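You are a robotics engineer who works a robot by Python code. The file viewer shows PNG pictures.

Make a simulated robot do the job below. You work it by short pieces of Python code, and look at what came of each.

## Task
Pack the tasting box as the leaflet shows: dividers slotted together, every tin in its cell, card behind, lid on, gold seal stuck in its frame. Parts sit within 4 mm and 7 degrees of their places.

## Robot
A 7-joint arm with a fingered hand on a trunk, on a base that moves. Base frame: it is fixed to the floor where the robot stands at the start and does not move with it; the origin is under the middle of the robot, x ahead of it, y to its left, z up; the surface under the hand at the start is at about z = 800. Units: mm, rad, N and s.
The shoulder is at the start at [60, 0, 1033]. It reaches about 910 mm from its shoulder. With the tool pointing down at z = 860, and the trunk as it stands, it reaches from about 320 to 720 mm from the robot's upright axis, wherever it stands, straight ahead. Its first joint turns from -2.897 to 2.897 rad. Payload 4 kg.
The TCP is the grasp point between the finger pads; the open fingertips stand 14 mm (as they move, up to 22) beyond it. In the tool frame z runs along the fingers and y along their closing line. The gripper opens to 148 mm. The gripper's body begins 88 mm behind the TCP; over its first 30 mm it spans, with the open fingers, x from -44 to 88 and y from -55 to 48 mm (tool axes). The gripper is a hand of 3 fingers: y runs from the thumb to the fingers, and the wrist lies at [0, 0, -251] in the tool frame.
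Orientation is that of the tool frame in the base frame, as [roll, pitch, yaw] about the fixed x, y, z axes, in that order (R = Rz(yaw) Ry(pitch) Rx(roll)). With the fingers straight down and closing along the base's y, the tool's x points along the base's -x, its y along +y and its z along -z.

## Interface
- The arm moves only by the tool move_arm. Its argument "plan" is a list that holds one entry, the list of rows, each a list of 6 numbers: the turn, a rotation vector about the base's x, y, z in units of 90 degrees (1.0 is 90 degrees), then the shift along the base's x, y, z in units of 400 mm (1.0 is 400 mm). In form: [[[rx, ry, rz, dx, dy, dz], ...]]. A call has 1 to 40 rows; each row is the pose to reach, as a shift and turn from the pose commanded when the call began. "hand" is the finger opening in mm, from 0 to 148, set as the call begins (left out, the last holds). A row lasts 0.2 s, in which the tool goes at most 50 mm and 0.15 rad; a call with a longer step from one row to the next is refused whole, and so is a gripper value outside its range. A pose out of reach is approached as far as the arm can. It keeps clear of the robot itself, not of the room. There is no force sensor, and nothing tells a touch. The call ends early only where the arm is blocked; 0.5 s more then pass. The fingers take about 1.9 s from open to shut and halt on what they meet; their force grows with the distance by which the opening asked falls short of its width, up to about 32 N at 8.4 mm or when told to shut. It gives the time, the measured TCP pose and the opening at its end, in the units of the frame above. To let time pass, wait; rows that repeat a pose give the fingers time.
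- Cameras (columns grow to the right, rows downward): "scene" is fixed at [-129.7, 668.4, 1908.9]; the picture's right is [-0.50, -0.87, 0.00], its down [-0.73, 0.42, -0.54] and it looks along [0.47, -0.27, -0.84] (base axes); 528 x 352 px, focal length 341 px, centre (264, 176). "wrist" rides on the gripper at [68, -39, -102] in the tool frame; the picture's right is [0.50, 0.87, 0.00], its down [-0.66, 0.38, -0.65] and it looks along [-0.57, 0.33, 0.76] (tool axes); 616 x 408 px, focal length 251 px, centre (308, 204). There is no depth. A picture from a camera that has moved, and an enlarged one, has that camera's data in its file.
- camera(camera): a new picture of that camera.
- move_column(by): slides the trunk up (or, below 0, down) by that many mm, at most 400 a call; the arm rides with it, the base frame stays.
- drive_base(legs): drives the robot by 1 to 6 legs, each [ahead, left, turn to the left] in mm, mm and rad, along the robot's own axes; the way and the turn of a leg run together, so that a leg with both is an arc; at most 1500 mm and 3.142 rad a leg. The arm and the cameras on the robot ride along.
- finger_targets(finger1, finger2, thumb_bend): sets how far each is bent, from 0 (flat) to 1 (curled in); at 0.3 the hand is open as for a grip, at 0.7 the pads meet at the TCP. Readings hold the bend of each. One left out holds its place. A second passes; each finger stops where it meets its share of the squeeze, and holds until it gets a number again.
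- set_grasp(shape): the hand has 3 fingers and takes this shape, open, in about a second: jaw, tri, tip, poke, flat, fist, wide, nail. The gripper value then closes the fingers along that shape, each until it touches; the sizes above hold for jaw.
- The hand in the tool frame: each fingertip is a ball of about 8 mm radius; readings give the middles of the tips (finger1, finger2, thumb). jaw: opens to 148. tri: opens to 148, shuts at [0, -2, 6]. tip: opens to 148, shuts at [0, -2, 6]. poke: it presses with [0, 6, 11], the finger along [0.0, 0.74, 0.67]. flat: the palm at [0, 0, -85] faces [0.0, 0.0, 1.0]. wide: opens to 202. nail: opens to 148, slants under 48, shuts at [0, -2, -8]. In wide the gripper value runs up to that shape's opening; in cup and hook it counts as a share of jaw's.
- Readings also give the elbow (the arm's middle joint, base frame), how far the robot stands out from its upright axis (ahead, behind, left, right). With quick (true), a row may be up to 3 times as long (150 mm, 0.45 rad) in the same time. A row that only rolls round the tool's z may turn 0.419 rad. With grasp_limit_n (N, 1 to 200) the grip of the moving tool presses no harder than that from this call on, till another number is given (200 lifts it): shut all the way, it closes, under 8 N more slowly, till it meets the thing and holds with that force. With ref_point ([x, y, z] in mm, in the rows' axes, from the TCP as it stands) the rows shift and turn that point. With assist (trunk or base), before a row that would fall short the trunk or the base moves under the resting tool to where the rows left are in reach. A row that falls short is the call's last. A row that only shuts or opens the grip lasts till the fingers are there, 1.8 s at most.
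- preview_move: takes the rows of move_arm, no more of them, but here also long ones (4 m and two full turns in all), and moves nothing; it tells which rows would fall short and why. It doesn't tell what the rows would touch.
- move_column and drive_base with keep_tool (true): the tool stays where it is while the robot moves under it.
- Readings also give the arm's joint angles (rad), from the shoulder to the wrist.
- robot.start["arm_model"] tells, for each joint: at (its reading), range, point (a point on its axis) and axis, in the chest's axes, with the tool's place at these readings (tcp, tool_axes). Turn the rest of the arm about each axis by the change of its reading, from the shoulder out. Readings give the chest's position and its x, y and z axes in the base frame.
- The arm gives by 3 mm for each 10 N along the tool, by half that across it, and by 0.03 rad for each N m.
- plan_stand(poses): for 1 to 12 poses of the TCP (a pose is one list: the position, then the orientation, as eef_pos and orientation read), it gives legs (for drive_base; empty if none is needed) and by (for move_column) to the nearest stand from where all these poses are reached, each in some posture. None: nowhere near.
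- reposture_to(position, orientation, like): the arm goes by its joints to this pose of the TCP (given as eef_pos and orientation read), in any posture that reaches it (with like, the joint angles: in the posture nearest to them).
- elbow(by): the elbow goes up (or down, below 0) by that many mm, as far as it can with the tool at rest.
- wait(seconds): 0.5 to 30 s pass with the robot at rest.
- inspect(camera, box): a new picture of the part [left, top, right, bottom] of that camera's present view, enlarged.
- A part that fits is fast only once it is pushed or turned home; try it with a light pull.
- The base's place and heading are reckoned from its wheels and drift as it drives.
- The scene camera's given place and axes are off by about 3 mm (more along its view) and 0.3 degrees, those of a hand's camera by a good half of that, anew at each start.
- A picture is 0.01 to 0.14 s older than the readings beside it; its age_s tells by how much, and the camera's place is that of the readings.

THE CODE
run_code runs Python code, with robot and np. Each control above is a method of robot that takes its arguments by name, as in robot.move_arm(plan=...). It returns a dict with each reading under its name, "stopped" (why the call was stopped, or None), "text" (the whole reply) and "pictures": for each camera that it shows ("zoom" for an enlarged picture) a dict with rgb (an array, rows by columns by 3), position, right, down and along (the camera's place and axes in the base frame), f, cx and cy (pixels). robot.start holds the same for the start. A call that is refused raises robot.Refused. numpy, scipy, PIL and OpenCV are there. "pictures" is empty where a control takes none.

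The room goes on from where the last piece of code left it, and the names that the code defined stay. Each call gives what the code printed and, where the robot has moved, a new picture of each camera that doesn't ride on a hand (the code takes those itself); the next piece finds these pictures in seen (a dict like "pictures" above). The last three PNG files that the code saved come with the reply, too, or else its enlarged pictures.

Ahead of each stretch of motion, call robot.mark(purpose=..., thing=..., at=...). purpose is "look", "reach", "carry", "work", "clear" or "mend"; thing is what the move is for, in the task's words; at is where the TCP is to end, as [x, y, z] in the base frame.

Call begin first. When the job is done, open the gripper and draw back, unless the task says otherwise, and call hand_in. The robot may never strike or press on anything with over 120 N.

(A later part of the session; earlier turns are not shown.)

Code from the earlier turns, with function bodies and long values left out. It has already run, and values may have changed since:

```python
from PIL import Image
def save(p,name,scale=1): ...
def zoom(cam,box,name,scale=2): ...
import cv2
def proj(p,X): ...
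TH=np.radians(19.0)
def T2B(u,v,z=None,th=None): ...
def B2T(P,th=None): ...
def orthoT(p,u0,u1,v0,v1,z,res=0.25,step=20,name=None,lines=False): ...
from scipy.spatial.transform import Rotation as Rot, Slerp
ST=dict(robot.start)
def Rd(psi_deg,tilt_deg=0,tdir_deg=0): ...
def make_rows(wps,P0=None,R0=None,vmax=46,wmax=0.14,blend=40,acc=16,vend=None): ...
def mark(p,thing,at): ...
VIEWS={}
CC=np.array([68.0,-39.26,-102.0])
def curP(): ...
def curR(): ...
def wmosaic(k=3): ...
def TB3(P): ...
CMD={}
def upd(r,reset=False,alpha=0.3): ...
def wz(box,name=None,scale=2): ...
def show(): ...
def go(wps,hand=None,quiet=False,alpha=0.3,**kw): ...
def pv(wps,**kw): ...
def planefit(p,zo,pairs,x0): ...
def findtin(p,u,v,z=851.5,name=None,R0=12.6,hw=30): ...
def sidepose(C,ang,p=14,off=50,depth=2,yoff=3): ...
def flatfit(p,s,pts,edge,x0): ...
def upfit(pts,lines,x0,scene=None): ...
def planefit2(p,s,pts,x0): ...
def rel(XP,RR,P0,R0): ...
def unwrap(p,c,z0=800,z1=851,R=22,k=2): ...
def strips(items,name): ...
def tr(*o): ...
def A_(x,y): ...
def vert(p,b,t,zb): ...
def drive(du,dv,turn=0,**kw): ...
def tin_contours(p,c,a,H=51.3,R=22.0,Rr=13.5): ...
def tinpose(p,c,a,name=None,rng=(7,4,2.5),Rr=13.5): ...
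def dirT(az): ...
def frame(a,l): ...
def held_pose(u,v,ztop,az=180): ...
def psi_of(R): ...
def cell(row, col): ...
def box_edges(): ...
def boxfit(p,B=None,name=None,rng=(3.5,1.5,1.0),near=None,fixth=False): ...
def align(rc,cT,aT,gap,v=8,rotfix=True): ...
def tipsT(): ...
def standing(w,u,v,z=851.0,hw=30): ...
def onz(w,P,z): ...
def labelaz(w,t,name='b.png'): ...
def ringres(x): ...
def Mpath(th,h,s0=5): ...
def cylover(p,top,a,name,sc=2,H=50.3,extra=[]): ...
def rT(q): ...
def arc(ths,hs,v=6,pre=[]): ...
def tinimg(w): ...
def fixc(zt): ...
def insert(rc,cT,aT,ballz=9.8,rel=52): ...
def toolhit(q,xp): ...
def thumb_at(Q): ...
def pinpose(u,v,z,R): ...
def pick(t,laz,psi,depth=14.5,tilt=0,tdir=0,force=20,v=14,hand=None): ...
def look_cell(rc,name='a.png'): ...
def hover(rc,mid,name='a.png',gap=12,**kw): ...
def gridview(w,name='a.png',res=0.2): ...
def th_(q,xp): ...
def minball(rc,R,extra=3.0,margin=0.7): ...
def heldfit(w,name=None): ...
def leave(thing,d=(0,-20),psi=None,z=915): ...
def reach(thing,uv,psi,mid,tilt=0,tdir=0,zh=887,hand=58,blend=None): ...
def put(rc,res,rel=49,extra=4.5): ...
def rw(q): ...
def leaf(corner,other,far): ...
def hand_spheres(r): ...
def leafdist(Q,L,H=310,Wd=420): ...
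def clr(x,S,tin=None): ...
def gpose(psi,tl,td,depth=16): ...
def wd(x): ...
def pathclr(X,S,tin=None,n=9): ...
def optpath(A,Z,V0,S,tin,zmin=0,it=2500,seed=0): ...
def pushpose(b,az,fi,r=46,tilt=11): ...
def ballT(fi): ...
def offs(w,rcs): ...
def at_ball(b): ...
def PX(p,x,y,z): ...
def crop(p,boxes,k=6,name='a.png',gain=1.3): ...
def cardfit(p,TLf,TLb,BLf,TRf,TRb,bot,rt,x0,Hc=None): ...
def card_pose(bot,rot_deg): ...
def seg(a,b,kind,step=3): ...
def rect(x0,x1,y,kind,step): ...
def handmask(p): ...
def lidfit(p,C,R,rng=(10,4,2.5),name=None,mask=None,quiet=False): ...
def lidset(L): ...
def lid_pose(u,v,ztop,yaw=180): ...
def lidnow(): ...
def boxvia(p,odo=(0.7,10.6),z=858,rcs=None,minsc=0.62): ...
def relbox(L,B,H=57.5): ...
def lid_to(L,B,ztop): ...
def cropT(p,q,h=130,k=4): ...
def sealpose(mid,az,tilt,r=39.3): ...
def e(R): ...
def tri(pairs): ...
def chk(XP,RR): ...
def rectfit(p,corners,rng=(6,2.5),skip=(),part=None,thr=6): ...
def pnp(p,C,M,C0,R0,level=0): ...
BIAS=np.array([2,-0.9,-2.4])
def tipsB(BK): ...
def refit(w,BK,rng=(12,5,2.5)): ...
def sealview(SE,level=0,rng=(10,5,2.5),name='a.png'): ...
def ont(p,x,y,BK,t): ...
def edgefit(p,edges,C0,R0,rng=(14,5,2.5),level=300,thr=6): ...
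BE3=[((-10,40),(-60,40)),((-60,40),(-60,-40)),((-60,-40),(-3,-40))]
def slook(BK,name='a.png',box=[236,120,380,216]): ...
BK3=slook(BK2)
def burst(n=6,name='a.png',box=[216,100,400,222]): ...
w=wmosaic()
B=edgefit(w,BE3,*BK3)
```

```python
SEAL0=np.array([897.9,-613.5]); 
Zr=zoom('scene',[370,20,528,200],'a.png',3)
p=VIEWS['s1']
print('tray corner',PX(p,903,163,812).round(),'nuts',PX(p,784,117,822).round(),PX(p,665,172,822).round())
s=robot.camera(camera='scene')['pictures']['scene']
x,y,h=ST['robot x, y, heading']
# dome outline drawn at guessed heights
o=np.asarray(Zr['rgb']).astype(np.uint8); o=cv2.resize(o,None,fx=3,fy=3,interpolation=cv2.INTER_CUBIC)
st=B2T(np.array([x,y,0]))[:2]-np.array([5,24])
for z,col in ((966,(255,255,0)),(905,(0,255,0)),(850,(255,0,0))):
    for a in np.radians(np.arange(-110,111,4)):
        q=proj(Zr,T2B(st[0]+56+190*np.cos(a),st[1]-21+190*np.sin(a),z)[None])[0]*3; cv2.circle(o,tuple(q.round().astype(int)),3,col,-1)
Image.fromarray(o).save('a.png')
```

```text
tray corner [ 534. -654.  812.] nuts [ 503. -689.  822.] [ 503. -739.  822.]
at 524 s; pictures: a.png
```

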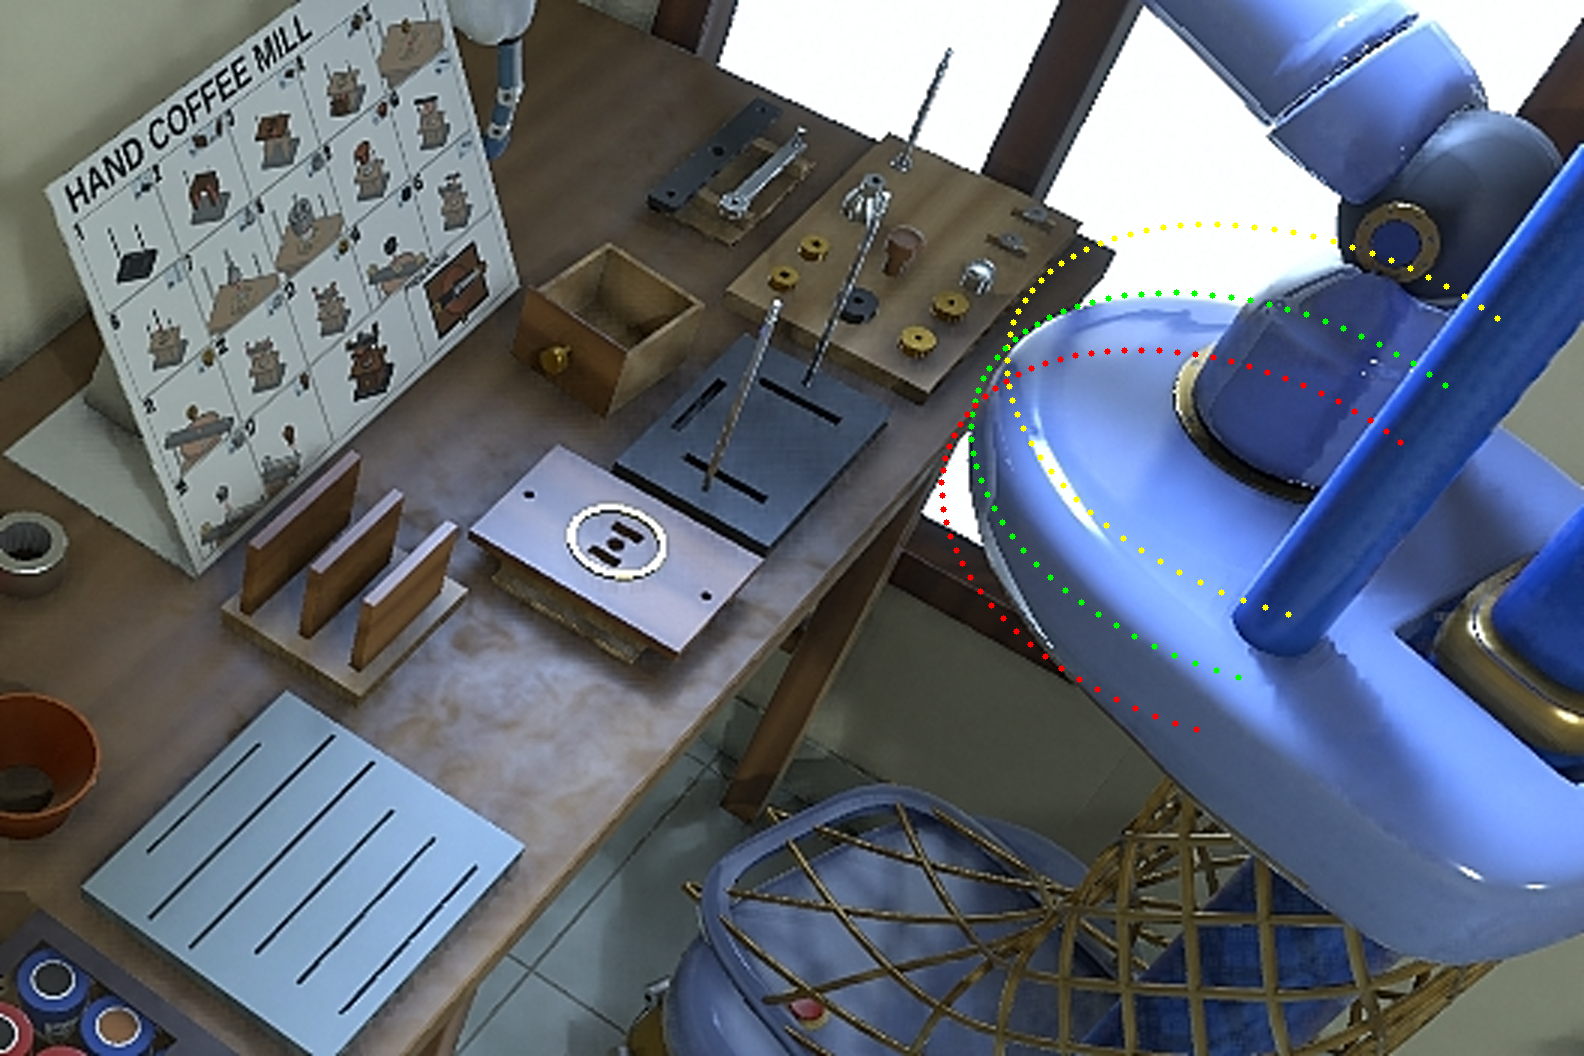

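```python
mark('mend','gold seal',T2B(818,-630,888))
upd(robot.move_column(by=20),reset=True)
drive(48,0,keep_tool=True)
FAZ=12
def thumbpose(tip,az=FAZ,r=82,tilt=1.0):
    R=Rd(az-180,tilt,az+180); return TB3(np.array(tip,float))-R.apply([0,-r,6.0]),R
Ph,Rh=thumbpose([*SEAL0,880]); Pg,_=thumbpose([*SEAL0,808.6]); print(B2T(Ph))
wps=[(T2B(824,-636,905),Rd(-130,8,19),14),(Ph,Rh,10)]
S=hand_spheres(82); XP,RR=make_rows(wps+[(Pg,Rh,8)],P0=CMD['P'],R0=CMD['R'],blend=[10,2]); LM_=(np.array([671.,-561,802]),np.array([0.0,1,0]),np.array([0.475,-0.02,0.88])); print(chk(XP,RR).round()[::2].tolist())
r=pv(wps+[(Pg,Rh,8)],blend=[10,2])
```

```text
stand T [ 115.  -588.9] heading -20.15 stop None
t 526.5 T [ 840.4 -632.7  892.4] err [0. 0. 0.] psi -98.41 zaxisT [ 0.3687  0.1327 -0.92  ] open 45.7 q [-0.054, 1.044, 0.372, 1.237, -0.25, 0.541, 1.78] stop None
[ 817.806539   -630.52439068  887.4301835 ]
[[41.0, 11.0, 846.0], [37.0, 22.0, 858.0], [33.0, 14.0, 872.0], [30.0, 15.0, 877.0], [10.0, 8.0, 875.0], [11.0, 4.0, 871.0], [18.0, 3.0, 859.0], [25.0, 3.0, 844.0], [26.0, 3.0, 829.0], [26.0, 3.0, 813.0], [26.0, 3.0, 799.0]]
21 rows; every row is in reach
fingertips at the last pose, as now bent (base frame): [[979.0, -365.0, 810.0], [907.0, -289.0, 810.0], [1008.0, -311.0, 809.0]]
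at 527 s; pictures: scene
```

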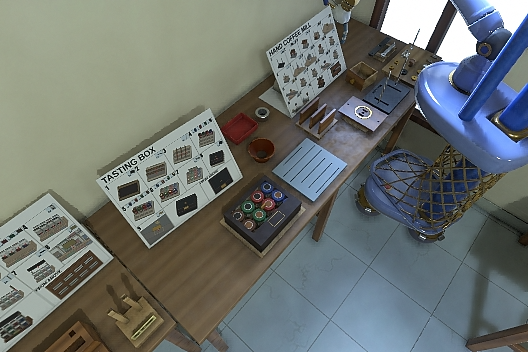

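```python
wps=[(T2B(822,-642,903),Rd(-130,8,19),14),(Ph+T2B(0,-7,0),Rh,10)]
go(wps,hand=148,blend=10,grasp_limit_n=10); print(ST['fingertips'])
w=wmosaic(); VIEWS['f2']=w; save(w,'a.png',1)
```

```text
t 529.4 T [ 816.1 -637.8  887.7] err [-2.1 -0.4  0.4] psi -167.90 zaxisT [-0.0164 -0.0057 -0.9998] open 147.3 q [-0.318, 1.286, 0.007, 0.613, -0.012, 1.258, 2.902] stop None
[[70.8, 41.6, 5.2], [-70.7, 41.3, 5.8], [-0.1, -82.1, 6.3]]
at 529 s; pictures: scene, a.png
```

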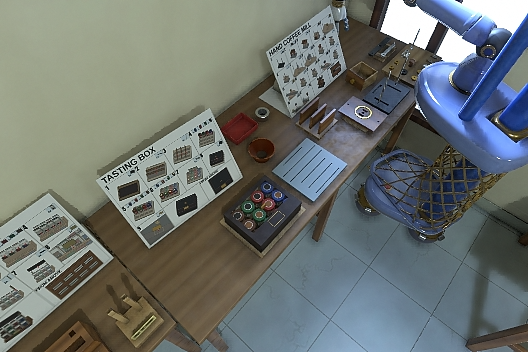

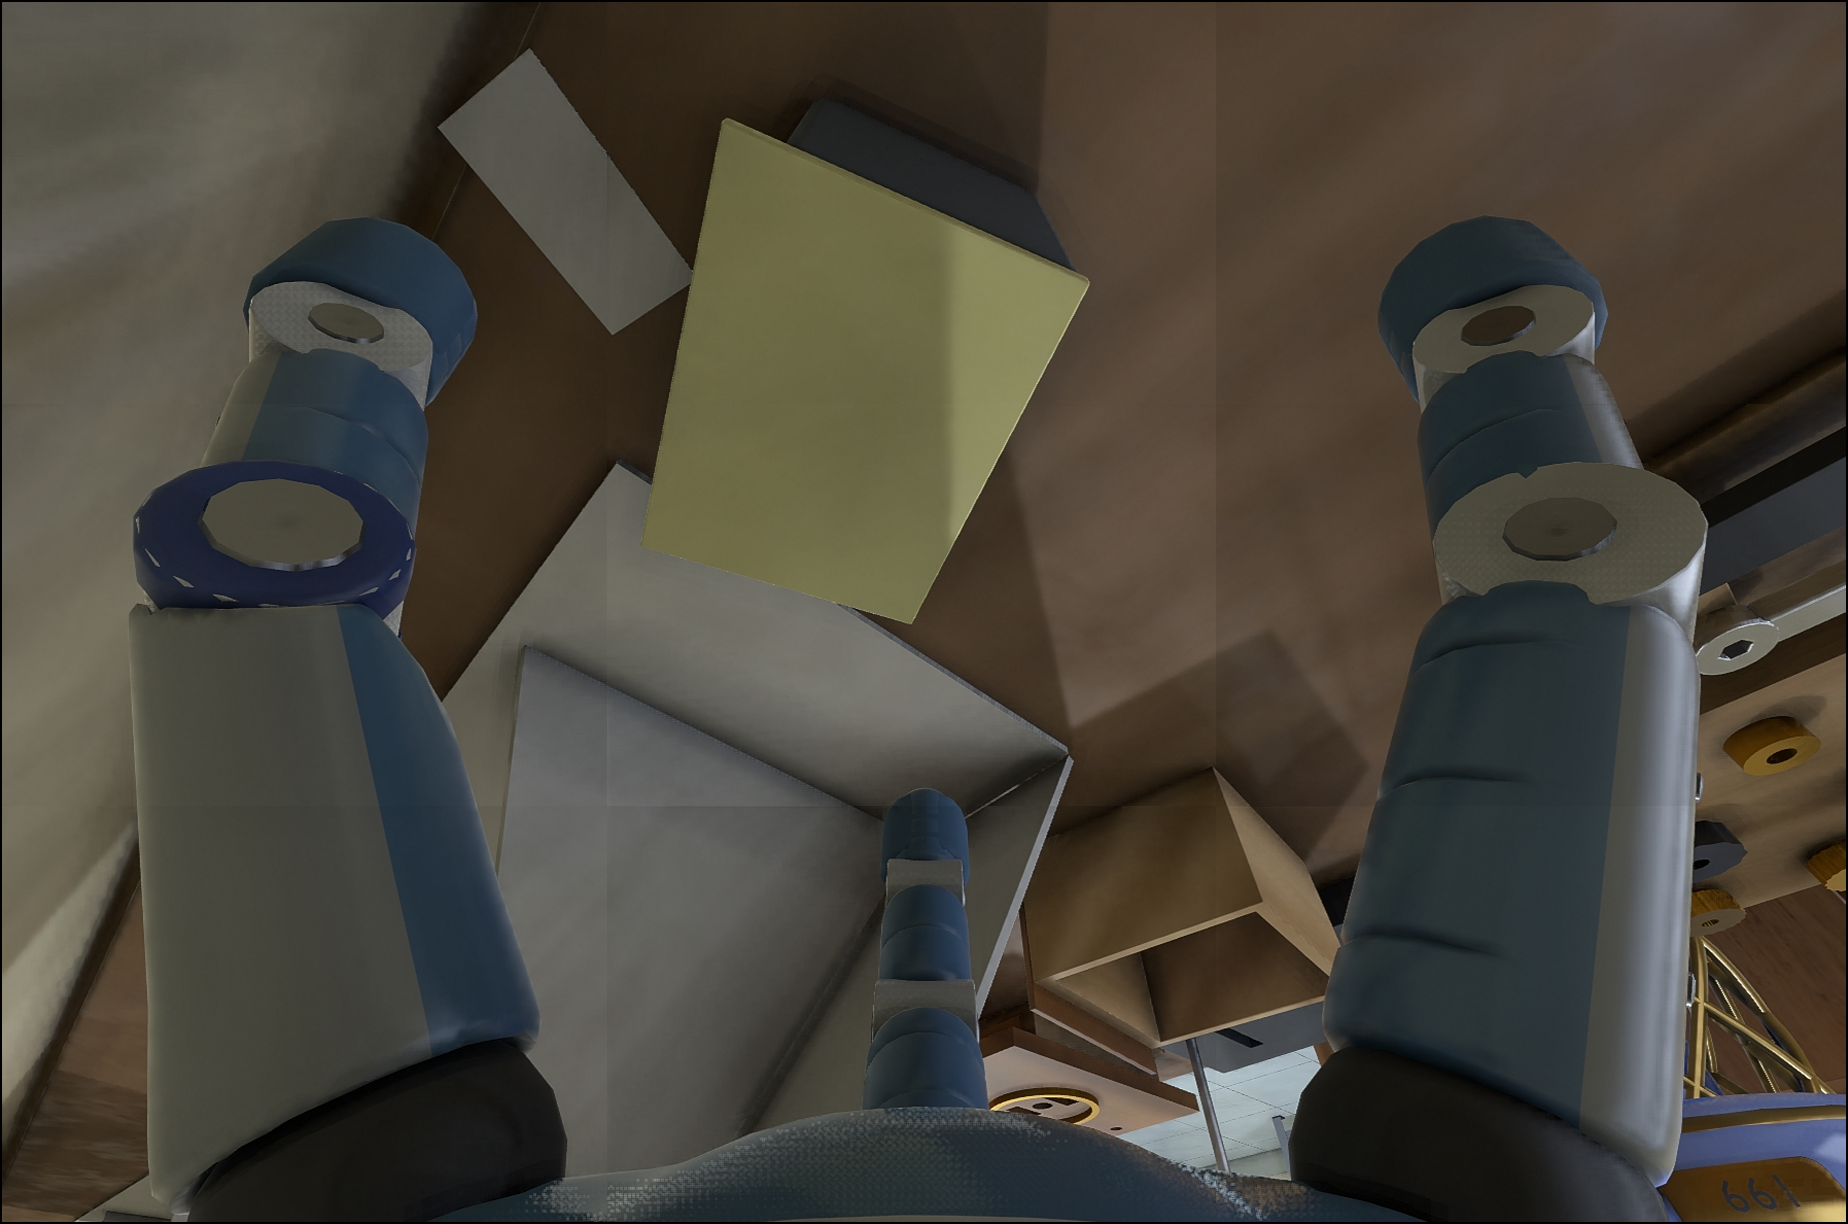

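```python
def ontool(p,x,y,xt):
    d=np.array(p['along'])+np.array(p['right'])*(x-p['cx'])/p['f']+np.array(p['down'])*(y-p['cy'])/p['f']; d=curR().inv().apply(d); o=CC-BIAS; return o+d*(xt-o[0])/d[0]
print('DIP',ontool(w,346,322,9.5).round(1),'PIP',ontool(w,285,525,12).round(1))
w5=VIEWS['s5']
Cs=rectfit(w,[(438,127),(530,48),(697,278),(613,335)],rng=(5,2.5),part={1:[(0.04,0.9)],2:[(0.2,0.96)]}); print(Cs.round(1))
SF=pnp(w,Cs,np.array([[25,13.5,0],[25,-13.5,0],[-25,-13.5,0],[-25,13.5,0.]]),T2B(*SEAL0,803),Rot.from_rotvec([0,0,TH-np.radians(18.6)]),level=1000)
B=edgefit(w,[((0,-38),(0,38)),((-2,40),(-58,40)),((-60,38),(-60,-38))],*B,rng=(16,6,2.5))
bias=curR().apply(BIAS); print('true seal',B2T(SF[0]-bias).round(1),'true face mid',B2T(B[0]-bias).round(1)); print(tipsT().round(1))
```

```text
DIP [  9.5 -77.9 -17.6] PIP [ 12.  -65.3 -50.3]
[[437.3 127.2]
 [529.7  47.8]
 [697.5 278.8]
 [612.5 335.4]]
at [ 897.43 -614.57  803.43] normal [ 0. -0.] az -18.79 res 0.25
at [ 864.82 -627.32  862.5 ] normal [0.43 0.11] az 20.04 res 0.18
true seal [ 896.1 -612.8  801. ] true face mid [ 863.5 -625.6  860.1]
[[ 790.2 -715.8  883.4]
 [ 760.9 -577.4  882.5]
 [ 896.3 -620.6  880. ]]
at 529 s; pictures: none, as the robot has not moved
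```

```python
tip=tipsT()[2]; d=TB3(np.array([896.5,-613.2,812.5])-tip); P=CMD['P']+d
go([(P+[0,0,55],None,8),(P,None,12)],blend=8); print(tipsT().round(1))
w=wmosaic(); VIEWS['f3']=w; save(w,'a.png',1)
```

```text
t 531.2 T [ 817.3 -630.2  819.1] err [-0.1  0.  -1.2] psi -167.81 zaxisT [-0.0165 -0.0047 -0.9999] open 147.3 q [-0.33, 1.433, -0.002, 0.525, -0.005, 1.197, 2.908] stop None
[[ 791.5 -708.3  814.7]
 [ 761.9 -569.9  813.9]
 [ 897.4 -612.8  811.4]]
at 531 s; pictures: scene, a.png
```

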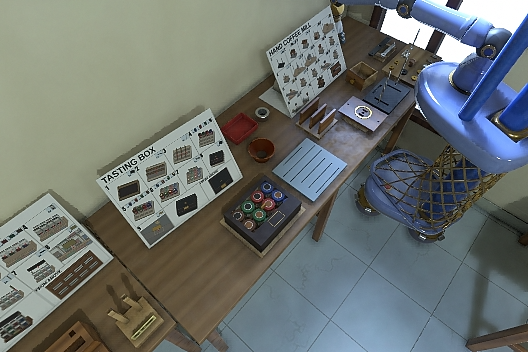

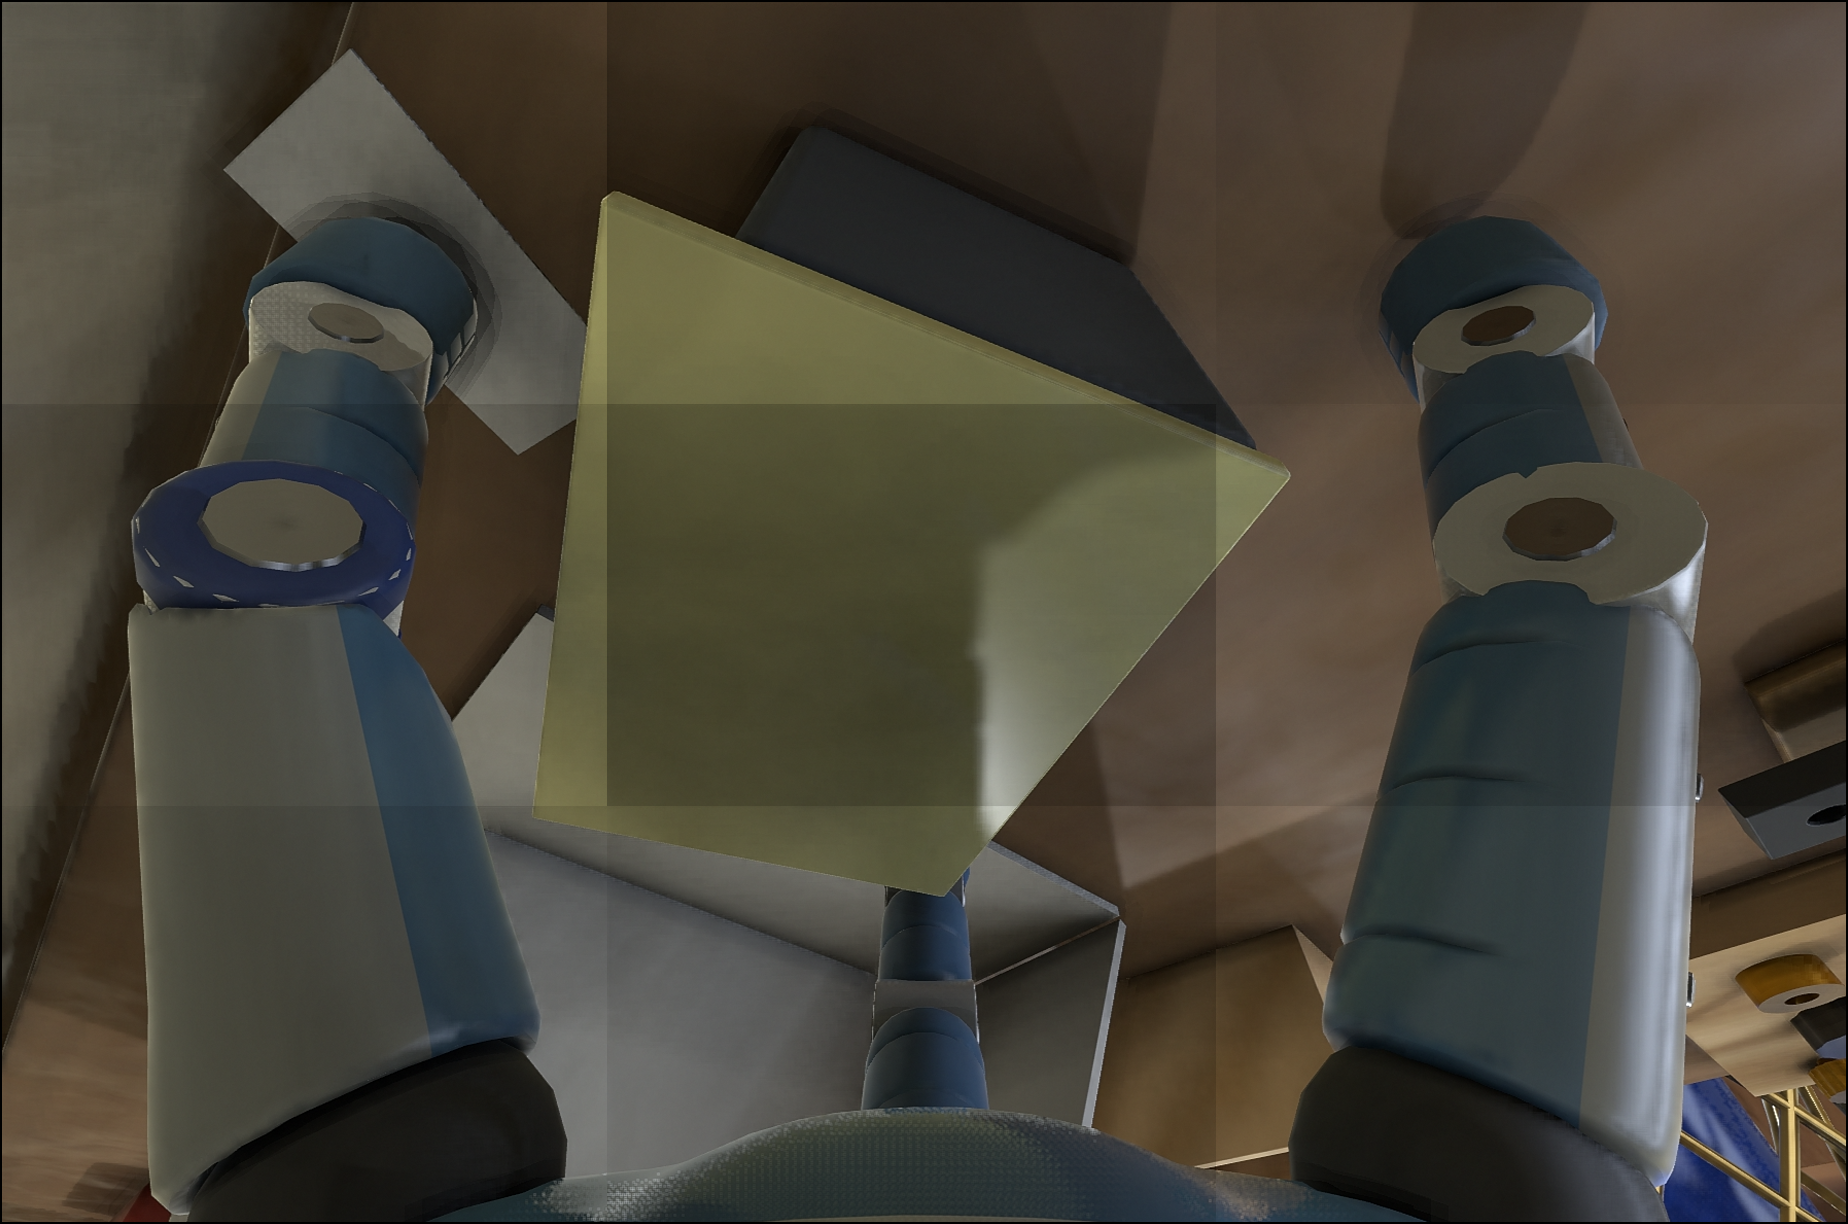

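```python
BX=[50,0,260,160]
z0=wz(BX)
go([(CMD['P']-[0,0,4.2],None,2)],alpha=0); print(ST['fingertips'],tipsT().round(1)[2]); z1=wz(BX)
go([(CMD['P']+[0,0,7],None,3)],alpha=0); print(ST['fingertips'],tipsT().round(1)[2]); z2=wz(BX); z3=wz(BX)
ims=[np.asarray(z['rgb']).astype(np.uint8) for z in (z0,z1,z2,z3)]
Image.fromarray(np.clip(np.vstack([np.hstack(ims[:2]),np.hstack(ims[2:])])*1.4,0,255).astype(np.uint8)).save('a.png')
```

```text
t 532.0 T [ 817.6 -630.4  815.3] err [ 0.4 -0.2 -0.2] psi -167.78 zaxisT [-0.016  -0.0048 -0.9999] open 147.3 q [-0.332, 1.45, -0.002, 0.501, -0.005, 1.204, 2.909] stop None
[[70.8, 41.6, 5.2], [-70.7, 41.3, 5.8], [-0.1, -82.1, 6.3]] [ 897.7 -612.9  807.7]
t 533.1 T [ 817.  -630.3  822.4] err [-0.5 -0.  -0. ] psi -167.90 zaxisT [-0.0151 -0.0051 -0.9999] open 147.3 q [-0.332, 1.421, -0.002, 0.541, -0.005, 1.196, 2.909] stop None
[[70.8, 41.6, 5.2], [-70.7, 41.3, 5.8], [-0.1, -82.1, 6.3]] [ 897.2 -613.   814.8]
at 533 s; pictures: scene, a.png
```

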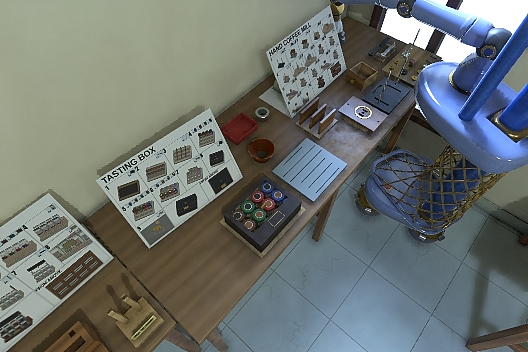

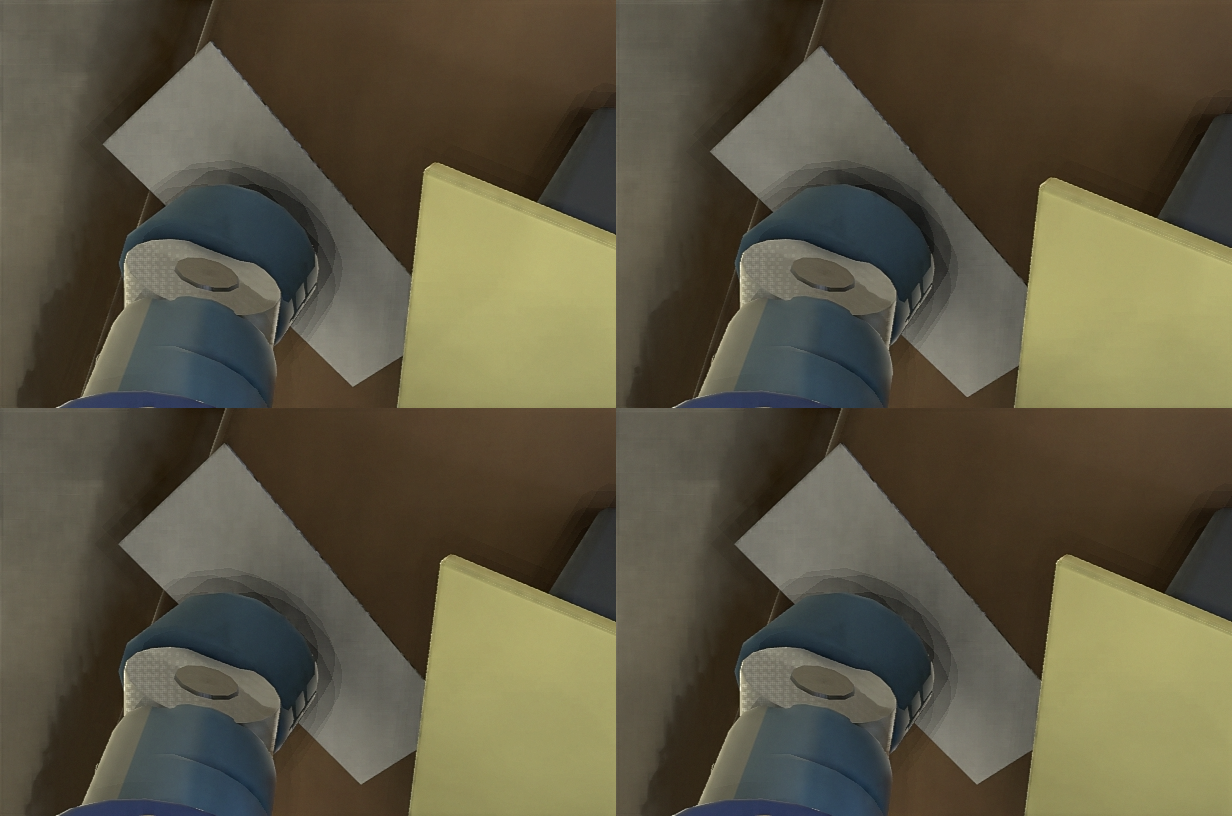

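```python
SEd=[((25,13),(25,-13)),((24,-13.5),(-15,-13.5)),((-25,-3),(-25,13)),((-24,13.5),(-14,13.5)),((14,13.5),(24,13.5))]
for z in (z0,z1,z2):
    F=edgefit(z,SEd,*SF,rng=(14,5,2.5),level=3000)
    print('  thumb vs seal',F[1].inv().apply(z['P']+z['R'].apply(np.array([-0.1,-82.1,6.3])+BIAS)-F[0]).round(2), 'TCP',B2T(z['P']).round(1))
```

```text
at [ 898.11 -613.95  802.82] normal [ 0. -0.] az -18.91 res 0.19
  thumb vs seal [ 0.83 -0.39 10.93] TCP [ 817.3 -630.2  819.1]
at [ 897.47 -614.51  802.86] normal [ 0. -0.] az -18.85 res 0.2
  thumb vs seal [1.57 0.34 7.21] TCP [ 817.6 -630.4  815.3]
at [ 897.83 -614.87  802.91] normal [ 0. -0.] az -18.97 res 0.19
  thumb vs seal [ 0.62  0.32 14.31] TCP [ 817.  -630.3  822.4]
at 533 s; pictures: none, as the robot has not moved
```

```python
go([(CMD['P']-[0,0,10],None,3)],alpha=0); print(ST['fingertips']); z1=wz(BX)
upd(robot.wait(seconds=0.5),alpha=0)
go([(CMD['P']+[0,0,9],None,3)],alpha=0); print(ST['fingertips']); z2=wz(BX); z3=wz(BX)
ims=[np.asarray(z['rgb']).astype(np.uint8) for z in (z0,z1,z2,z3)]
Image.fromarray(np.clip(np.vstack([np.hstack(ims[:2]),np.hstack(ims[2:])])*1.4,0,255).astype(np.uint8)).save('a.png')
for z in (z1,z2):
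    F=edgefit(z,SEd,*SF,rng=(14,5,2.5),level=3000)
    print('  thumb vs seal',F[1].inv().apply(z['P']+z['R'].apply(np.array([-0.1,-82.1,6.3])+BIAS)-F[0]).round(2), 'TCP',B2T(z['P']).round(1))
```

```text
t 534.1 T [ 817.6 -629.9  814.1] err [0.3 0.6 2.4] psi -167.78 zaxisT [-0.0073 -0.0028 -1.    ] open 147.2 q [-0.33, 1.436, -0.002, 0.536, -0.003, 1.176, 2.906] stop None
[[70.8, 41.6, 5.2], [-70.7, 41.3, 5.8], [-0.1, -82.1, 6.3]]
t 535.7 T [ 817.4 -630.6  821.4] err [ 0.1 -0.5 -0.1] psi -167.82 zaxisT [-0.0161 -0.0052 -0.9999] open 146.8 q [-0.33, 1.429, -0.003, 0.525, -0.002, 1.203, 2.908] stop None
[[70.8, 41.6, 5.2], [-70.7, 41.3, 5.8], [-0.1, -82.1, 6.3]]
at [ 898.21 -614.12  803.34] normal [ 0. -0.] az -18.93 res 0.27
  thumb vs seal [0.81 0.24 6.23] TCP [ 817.6 -629.9  814.1]
at [ 896.51 -617.39  809.18] normal [ 0. -0.] az -18.8 res 0.39
  thumb vs seal [1.48 3.08 6.91] TCP [ 817.4 -630.6  821.4]
at 536 s; pictures: scene, a.png
```

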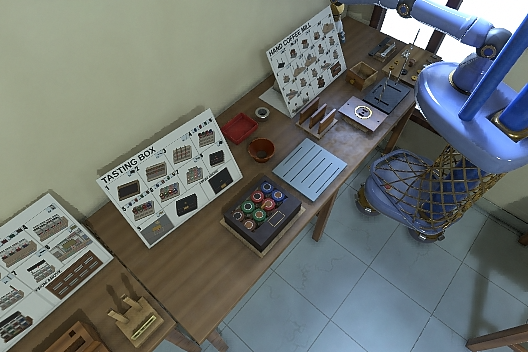

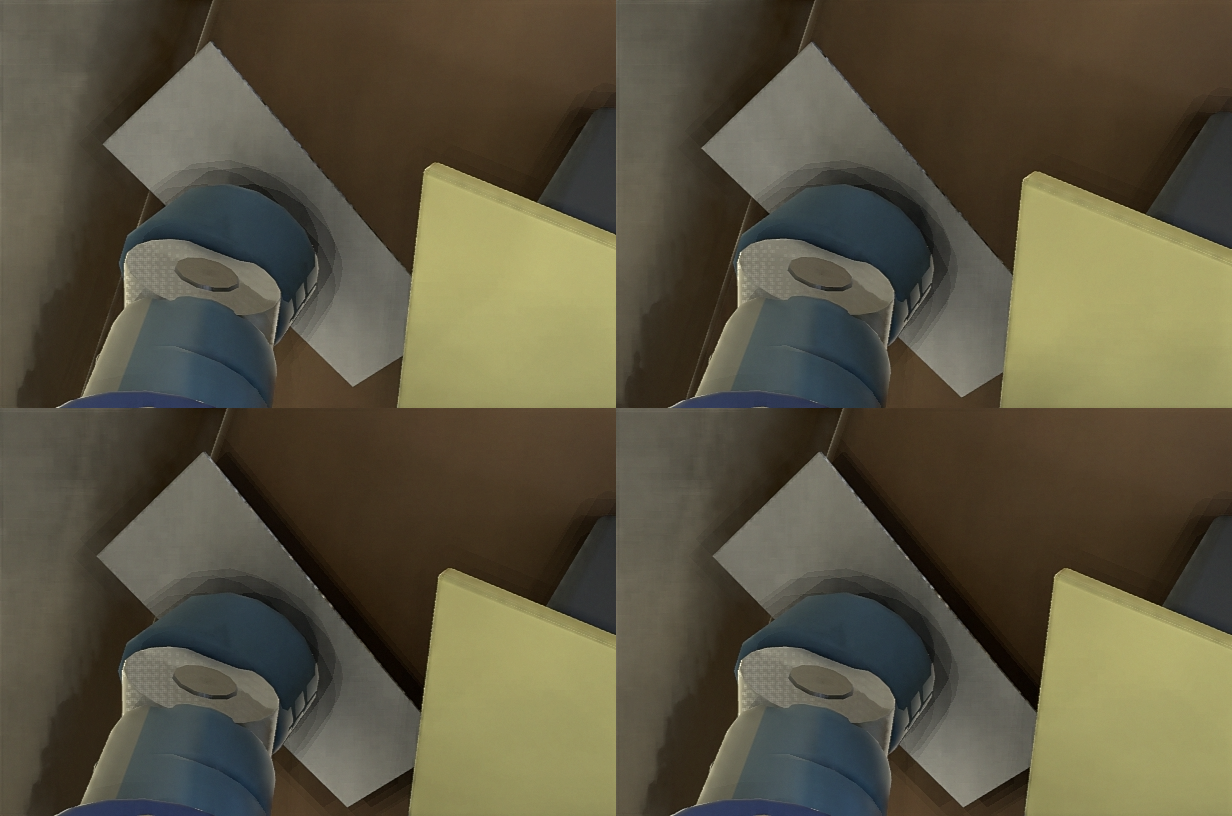

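```python
def sealtool(z,F0,edges=SEd,rng=(14,5,2.5)):
    F=edgefit(z,edges,z['P']+z['R'].apply(F0[0]),z['R']*F0[1],rng=rng,level=30); Ri=z['R'].inv(); out=(Ri.apply(F[0]-z['P']),Ri*F[1])
    print('  in tool (true)',(out[0]-BIAS).round(1),'normal',out[1].apply([0,0,1.]).round(2),'long',out[1].apply([1.,0,0]).round(2)); return out
Ri=z2['R'].inv(); ST0=(Ri.apply(F[0]-z2['P']),Ri*F[1]); ST0=sealtool(z3,ST0)
go([(CMD['P']+T2B(0.5,0,60),None,9),(CMD['P']+T2B(-4,-1,68),None,6)],acc=5,blend=4,alpha=0); print(ST['fingertips'])
z=wz(BX,'a.png',2); ST1=sealtool(z,ST0)
```

```text
at [ 897.65 -614.91  809.36] normal [ 3.21 -0.12] az -18.75 res 0.22
  in tool (true) [ -0.4 -81.   13. ] normal [ 0.02 -0.04 -1.  ] long [ 0.51 -0.86  0.04]
t 537.9 T [ 812.9 -630.2  889.7] err [-0.7  1.6  0.4] psi -167.81 zaxisT [-0.0153 -0.0051 -0.9999] open 147.7 q [-0.333, 1.253, -0.012, 0.674, 0.005, 1.229, 2.906] stop None
[[70.8, 41.6, 5.2], [-70.7, 41.3, 5.8], [-0.1, -82.1, 6.3]]
at [ 892.96 -614.36  877.5 ] normal [ 2.09 -0.19] az -19.2 res 0.18
  in tool (true) [ -0.6 -80.9  13.3] normal [ 0.01 -0.02 -1.  ] long [ 0.52 -0.85  0.02]
at 538 s; pictures: scene, a.png
```

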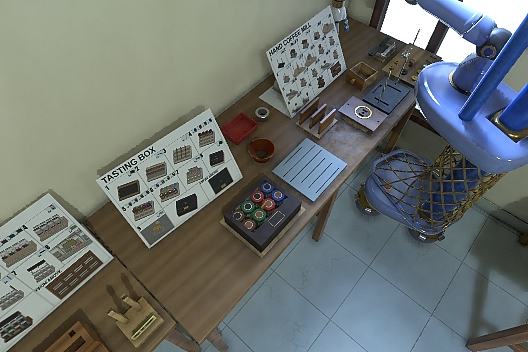

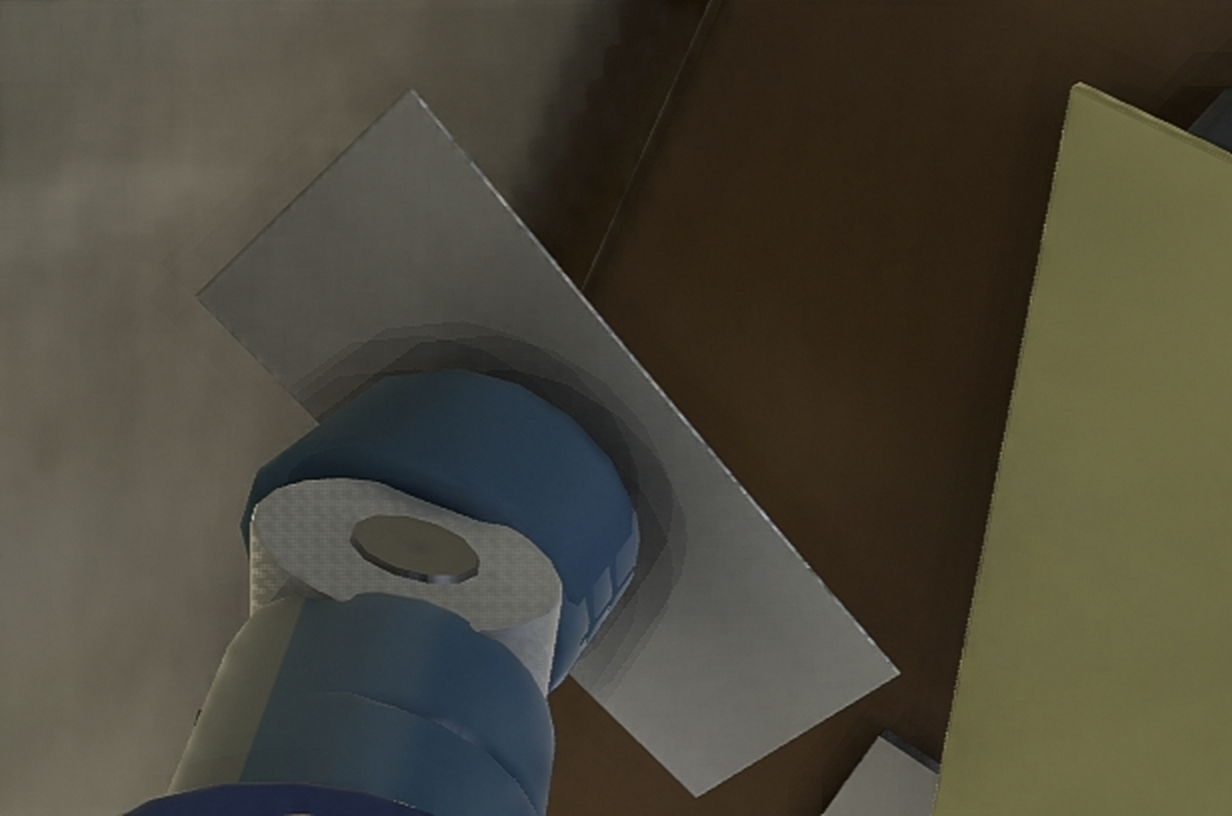

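```python
go([(CMD['P']+T2B(2,-6,15),None,6)],acc=5,alpha=0,quiet=True)
upd(robot.finger_targets(thumb_bend=0.7),alpha=0); upd(robot.wait(seconds=1.0),alpha=0); print(ST['time'],ST['fingertips'],ST['bend'])
w=wmosaic(); VIEWS['g1']=w; save(w,'a.png',1)
```

```text
540.9 [[70.8, 41.6, 5.2], [-70.7, 41.3, 5.8], [-0.1, -80.2, 4.8]] [0.3, 0.3, 0.31]
at 541 s; pictures: scene, a.png
```

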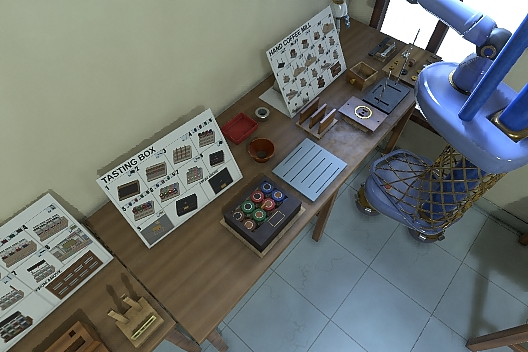

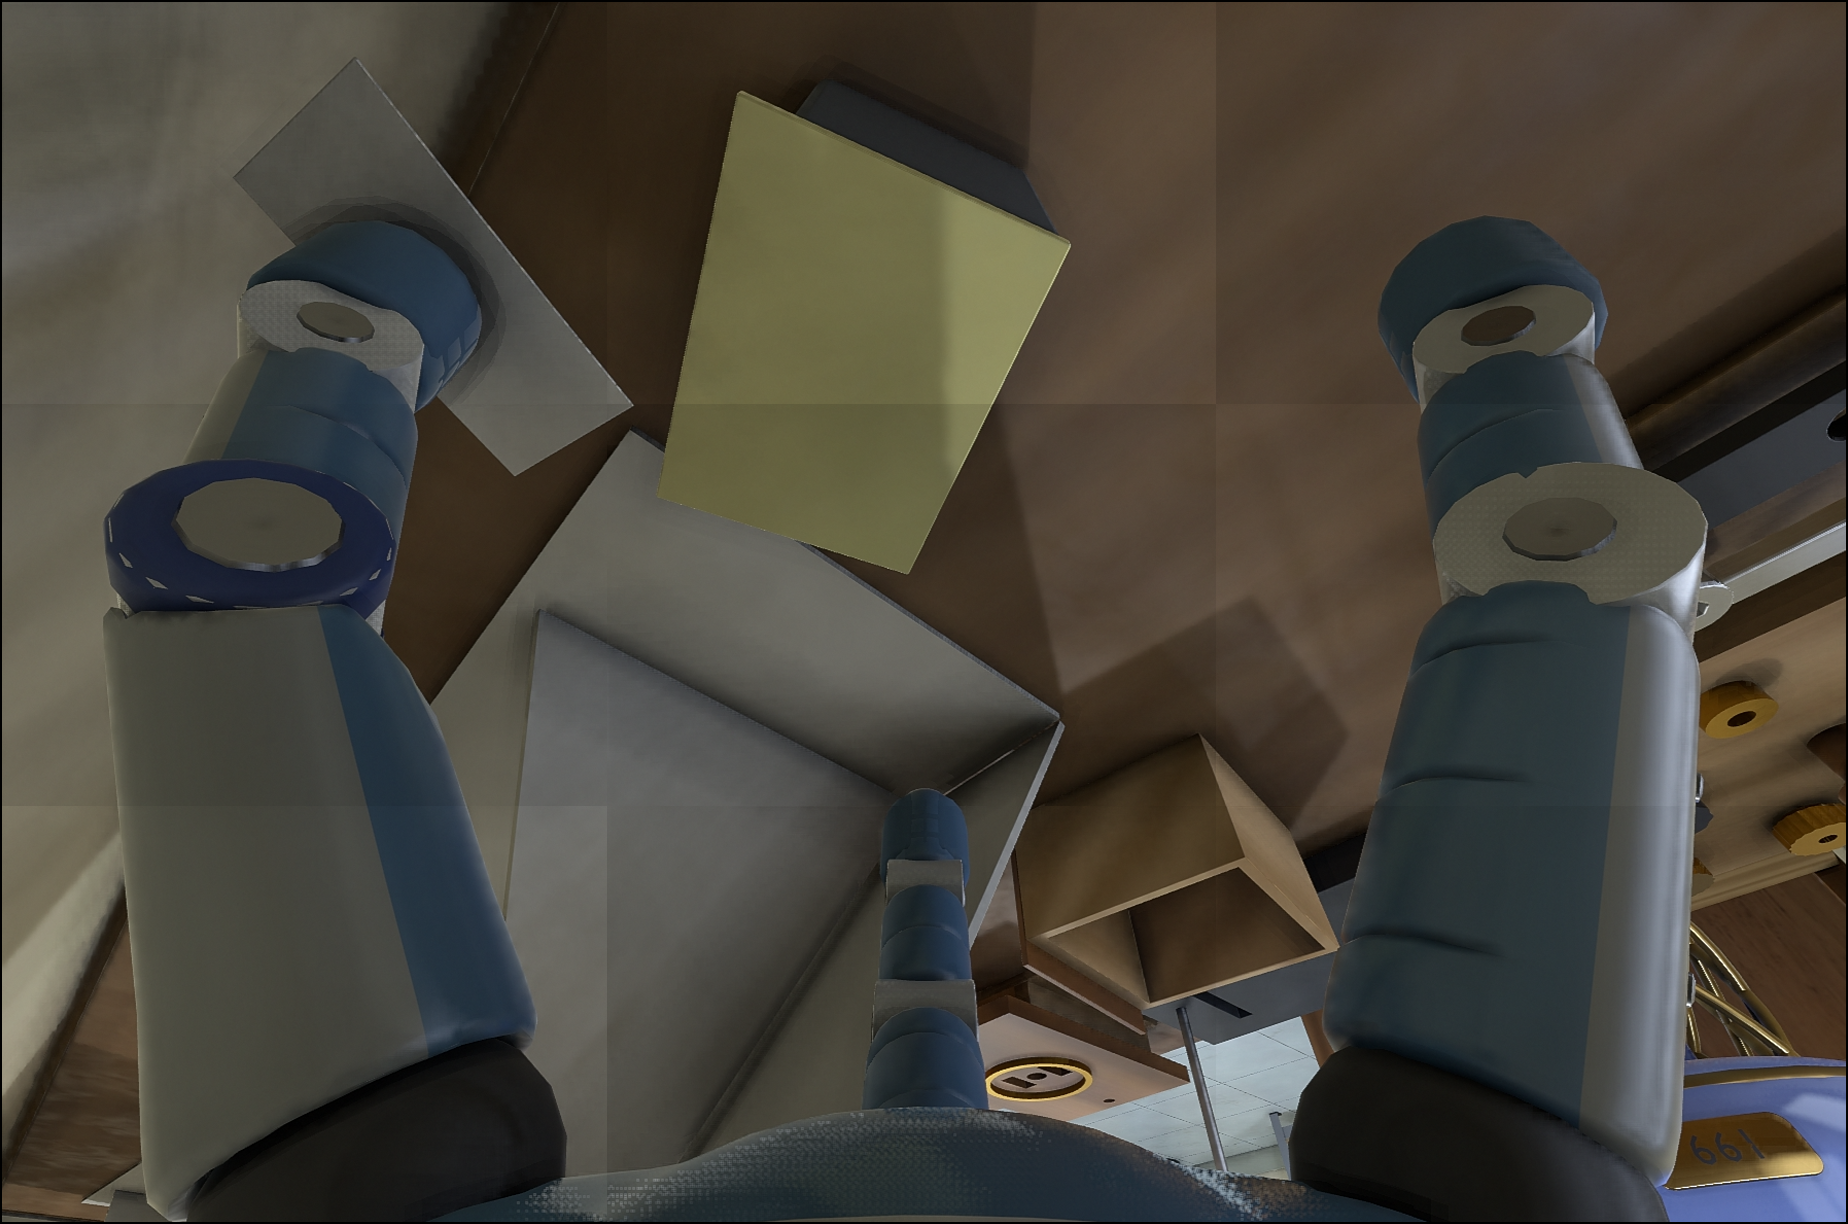

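```python
upd(robot.move_arm(plan=[[[0]*6]],grasp_limit_n=200),alpha=0); print(ST['time'],ST['fingertips'],ST['bend'])
upd(robot.finger_targets(thumb_bend=0.7),alpha=0); print(ST['time'],ST['fingertips'],ST['bend'])
z=wz([40,0,400,240],'a.png',2)
```

```text
541.2 [[70.8, 41.6, 5.2], [-70.7, 41.3, 5.8], [-0.1, -80.2, 4.8]] [0.3, 0.3, 0.31]
542.1 [[70.8, 41.6, 5.2], [-70.7, 41.3, 5.8], [-0.5, -73.2, 6.5]] [0.3, 0.3, 0.32]
at 542 s; pictures: scene, a.png
```

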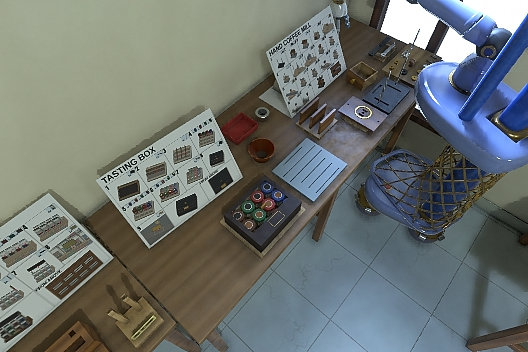

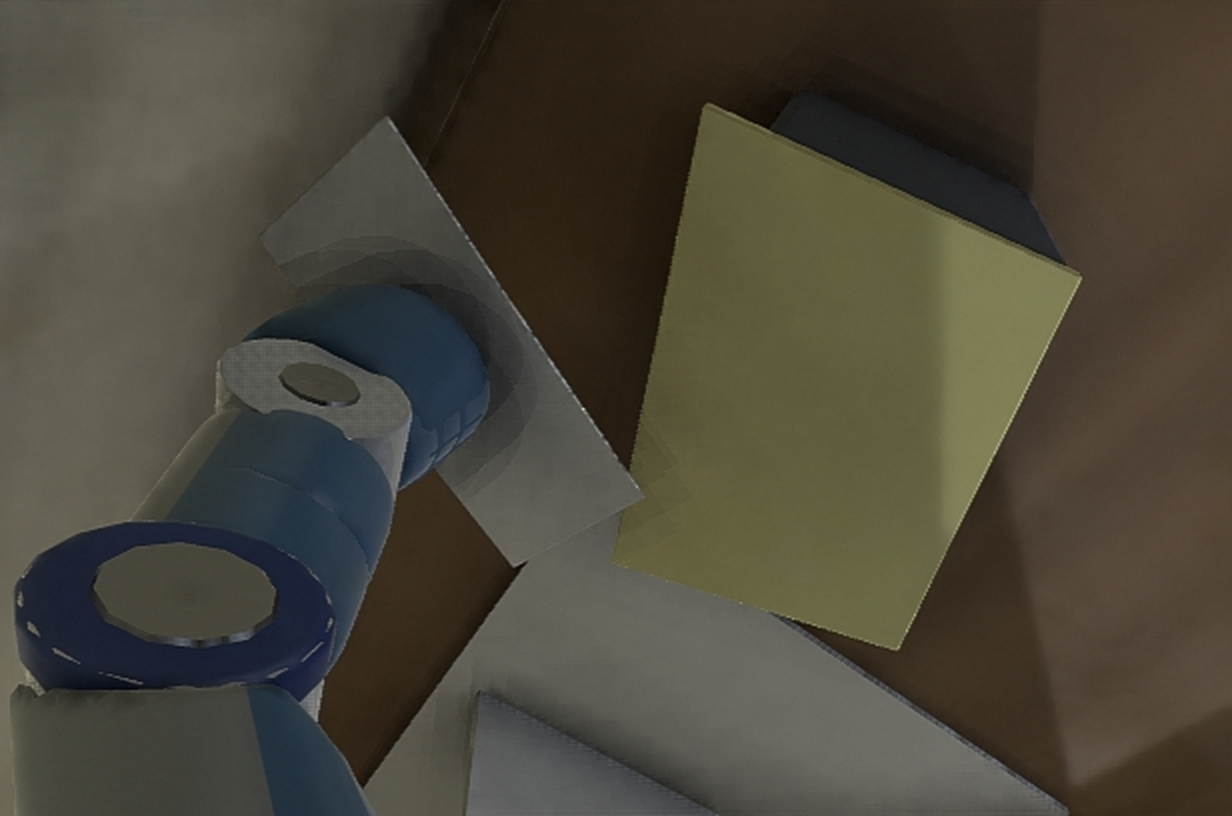

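```python
import inspect as _i
r=robot.camera(camera='wrist')
print(r['text'][:1500])
from PIL import Image
Image.fromarray(r['pictures']['wrist']['rgb']).resize((1232,816),Image.LANCZOS).save('w0.png')
```

```text
taken
at 542 s; pictures: w0.png
```

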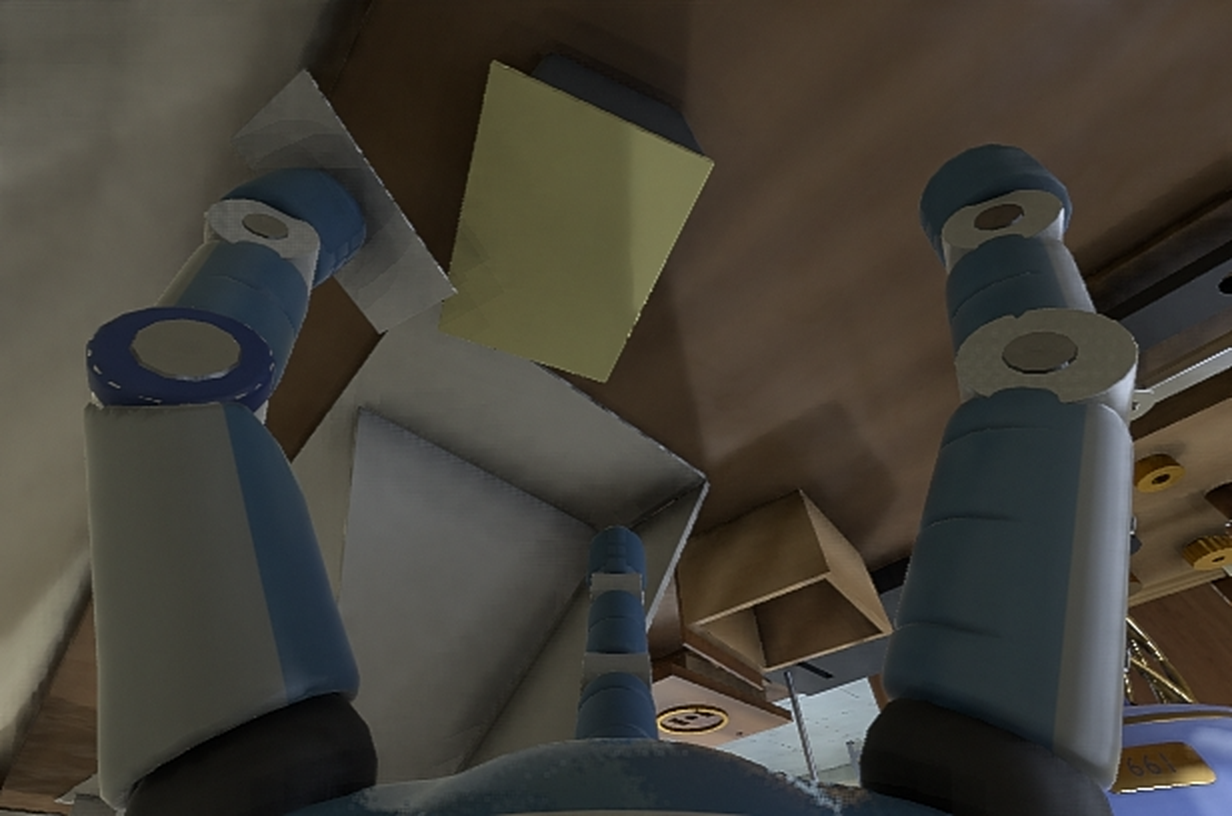

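```python
mark('mend','gold seal',curP())
r=robot.finger_targets(thumb_bend=0.7); upd(r); print(r['text'])
z=wz([0,0,400,265],'a.png',2)
```

```text
time: 543.0
eef_pos: [978.6, -335.9, 903.0]
orientation: [3.126, -0.003, -1.027]
opening: 113.1
shape: fingers
bend: [0.3, 0.3, 0.35]
fingertips: [[70.8, 41.6, 5.2], [-70.7, 41.3, 5.8], [-0.2, -64.7, 6.7]]
joint angles: [-0.325, 1.248, -0.012, 0.639, 0.007, 1.269, 2.896]
elbow: [676.6, -425.3, 1220.2]
trunk travel left (down, up): [-583.0, 7.0]
robot x, y, heading: [300.4, -519.4, -0.02]
stands out: [773.0, 334.0, 341.0, 311.0]
chest position: [300.2, -522.1, 1147.9]
chest axes: [[0.9997, -0.0226, -0.0001], [0.0226, 0.9997, -0.0001], [0.0001, 0.0001, 1.0]]
at 543 s; pictures: scene, a.png
```

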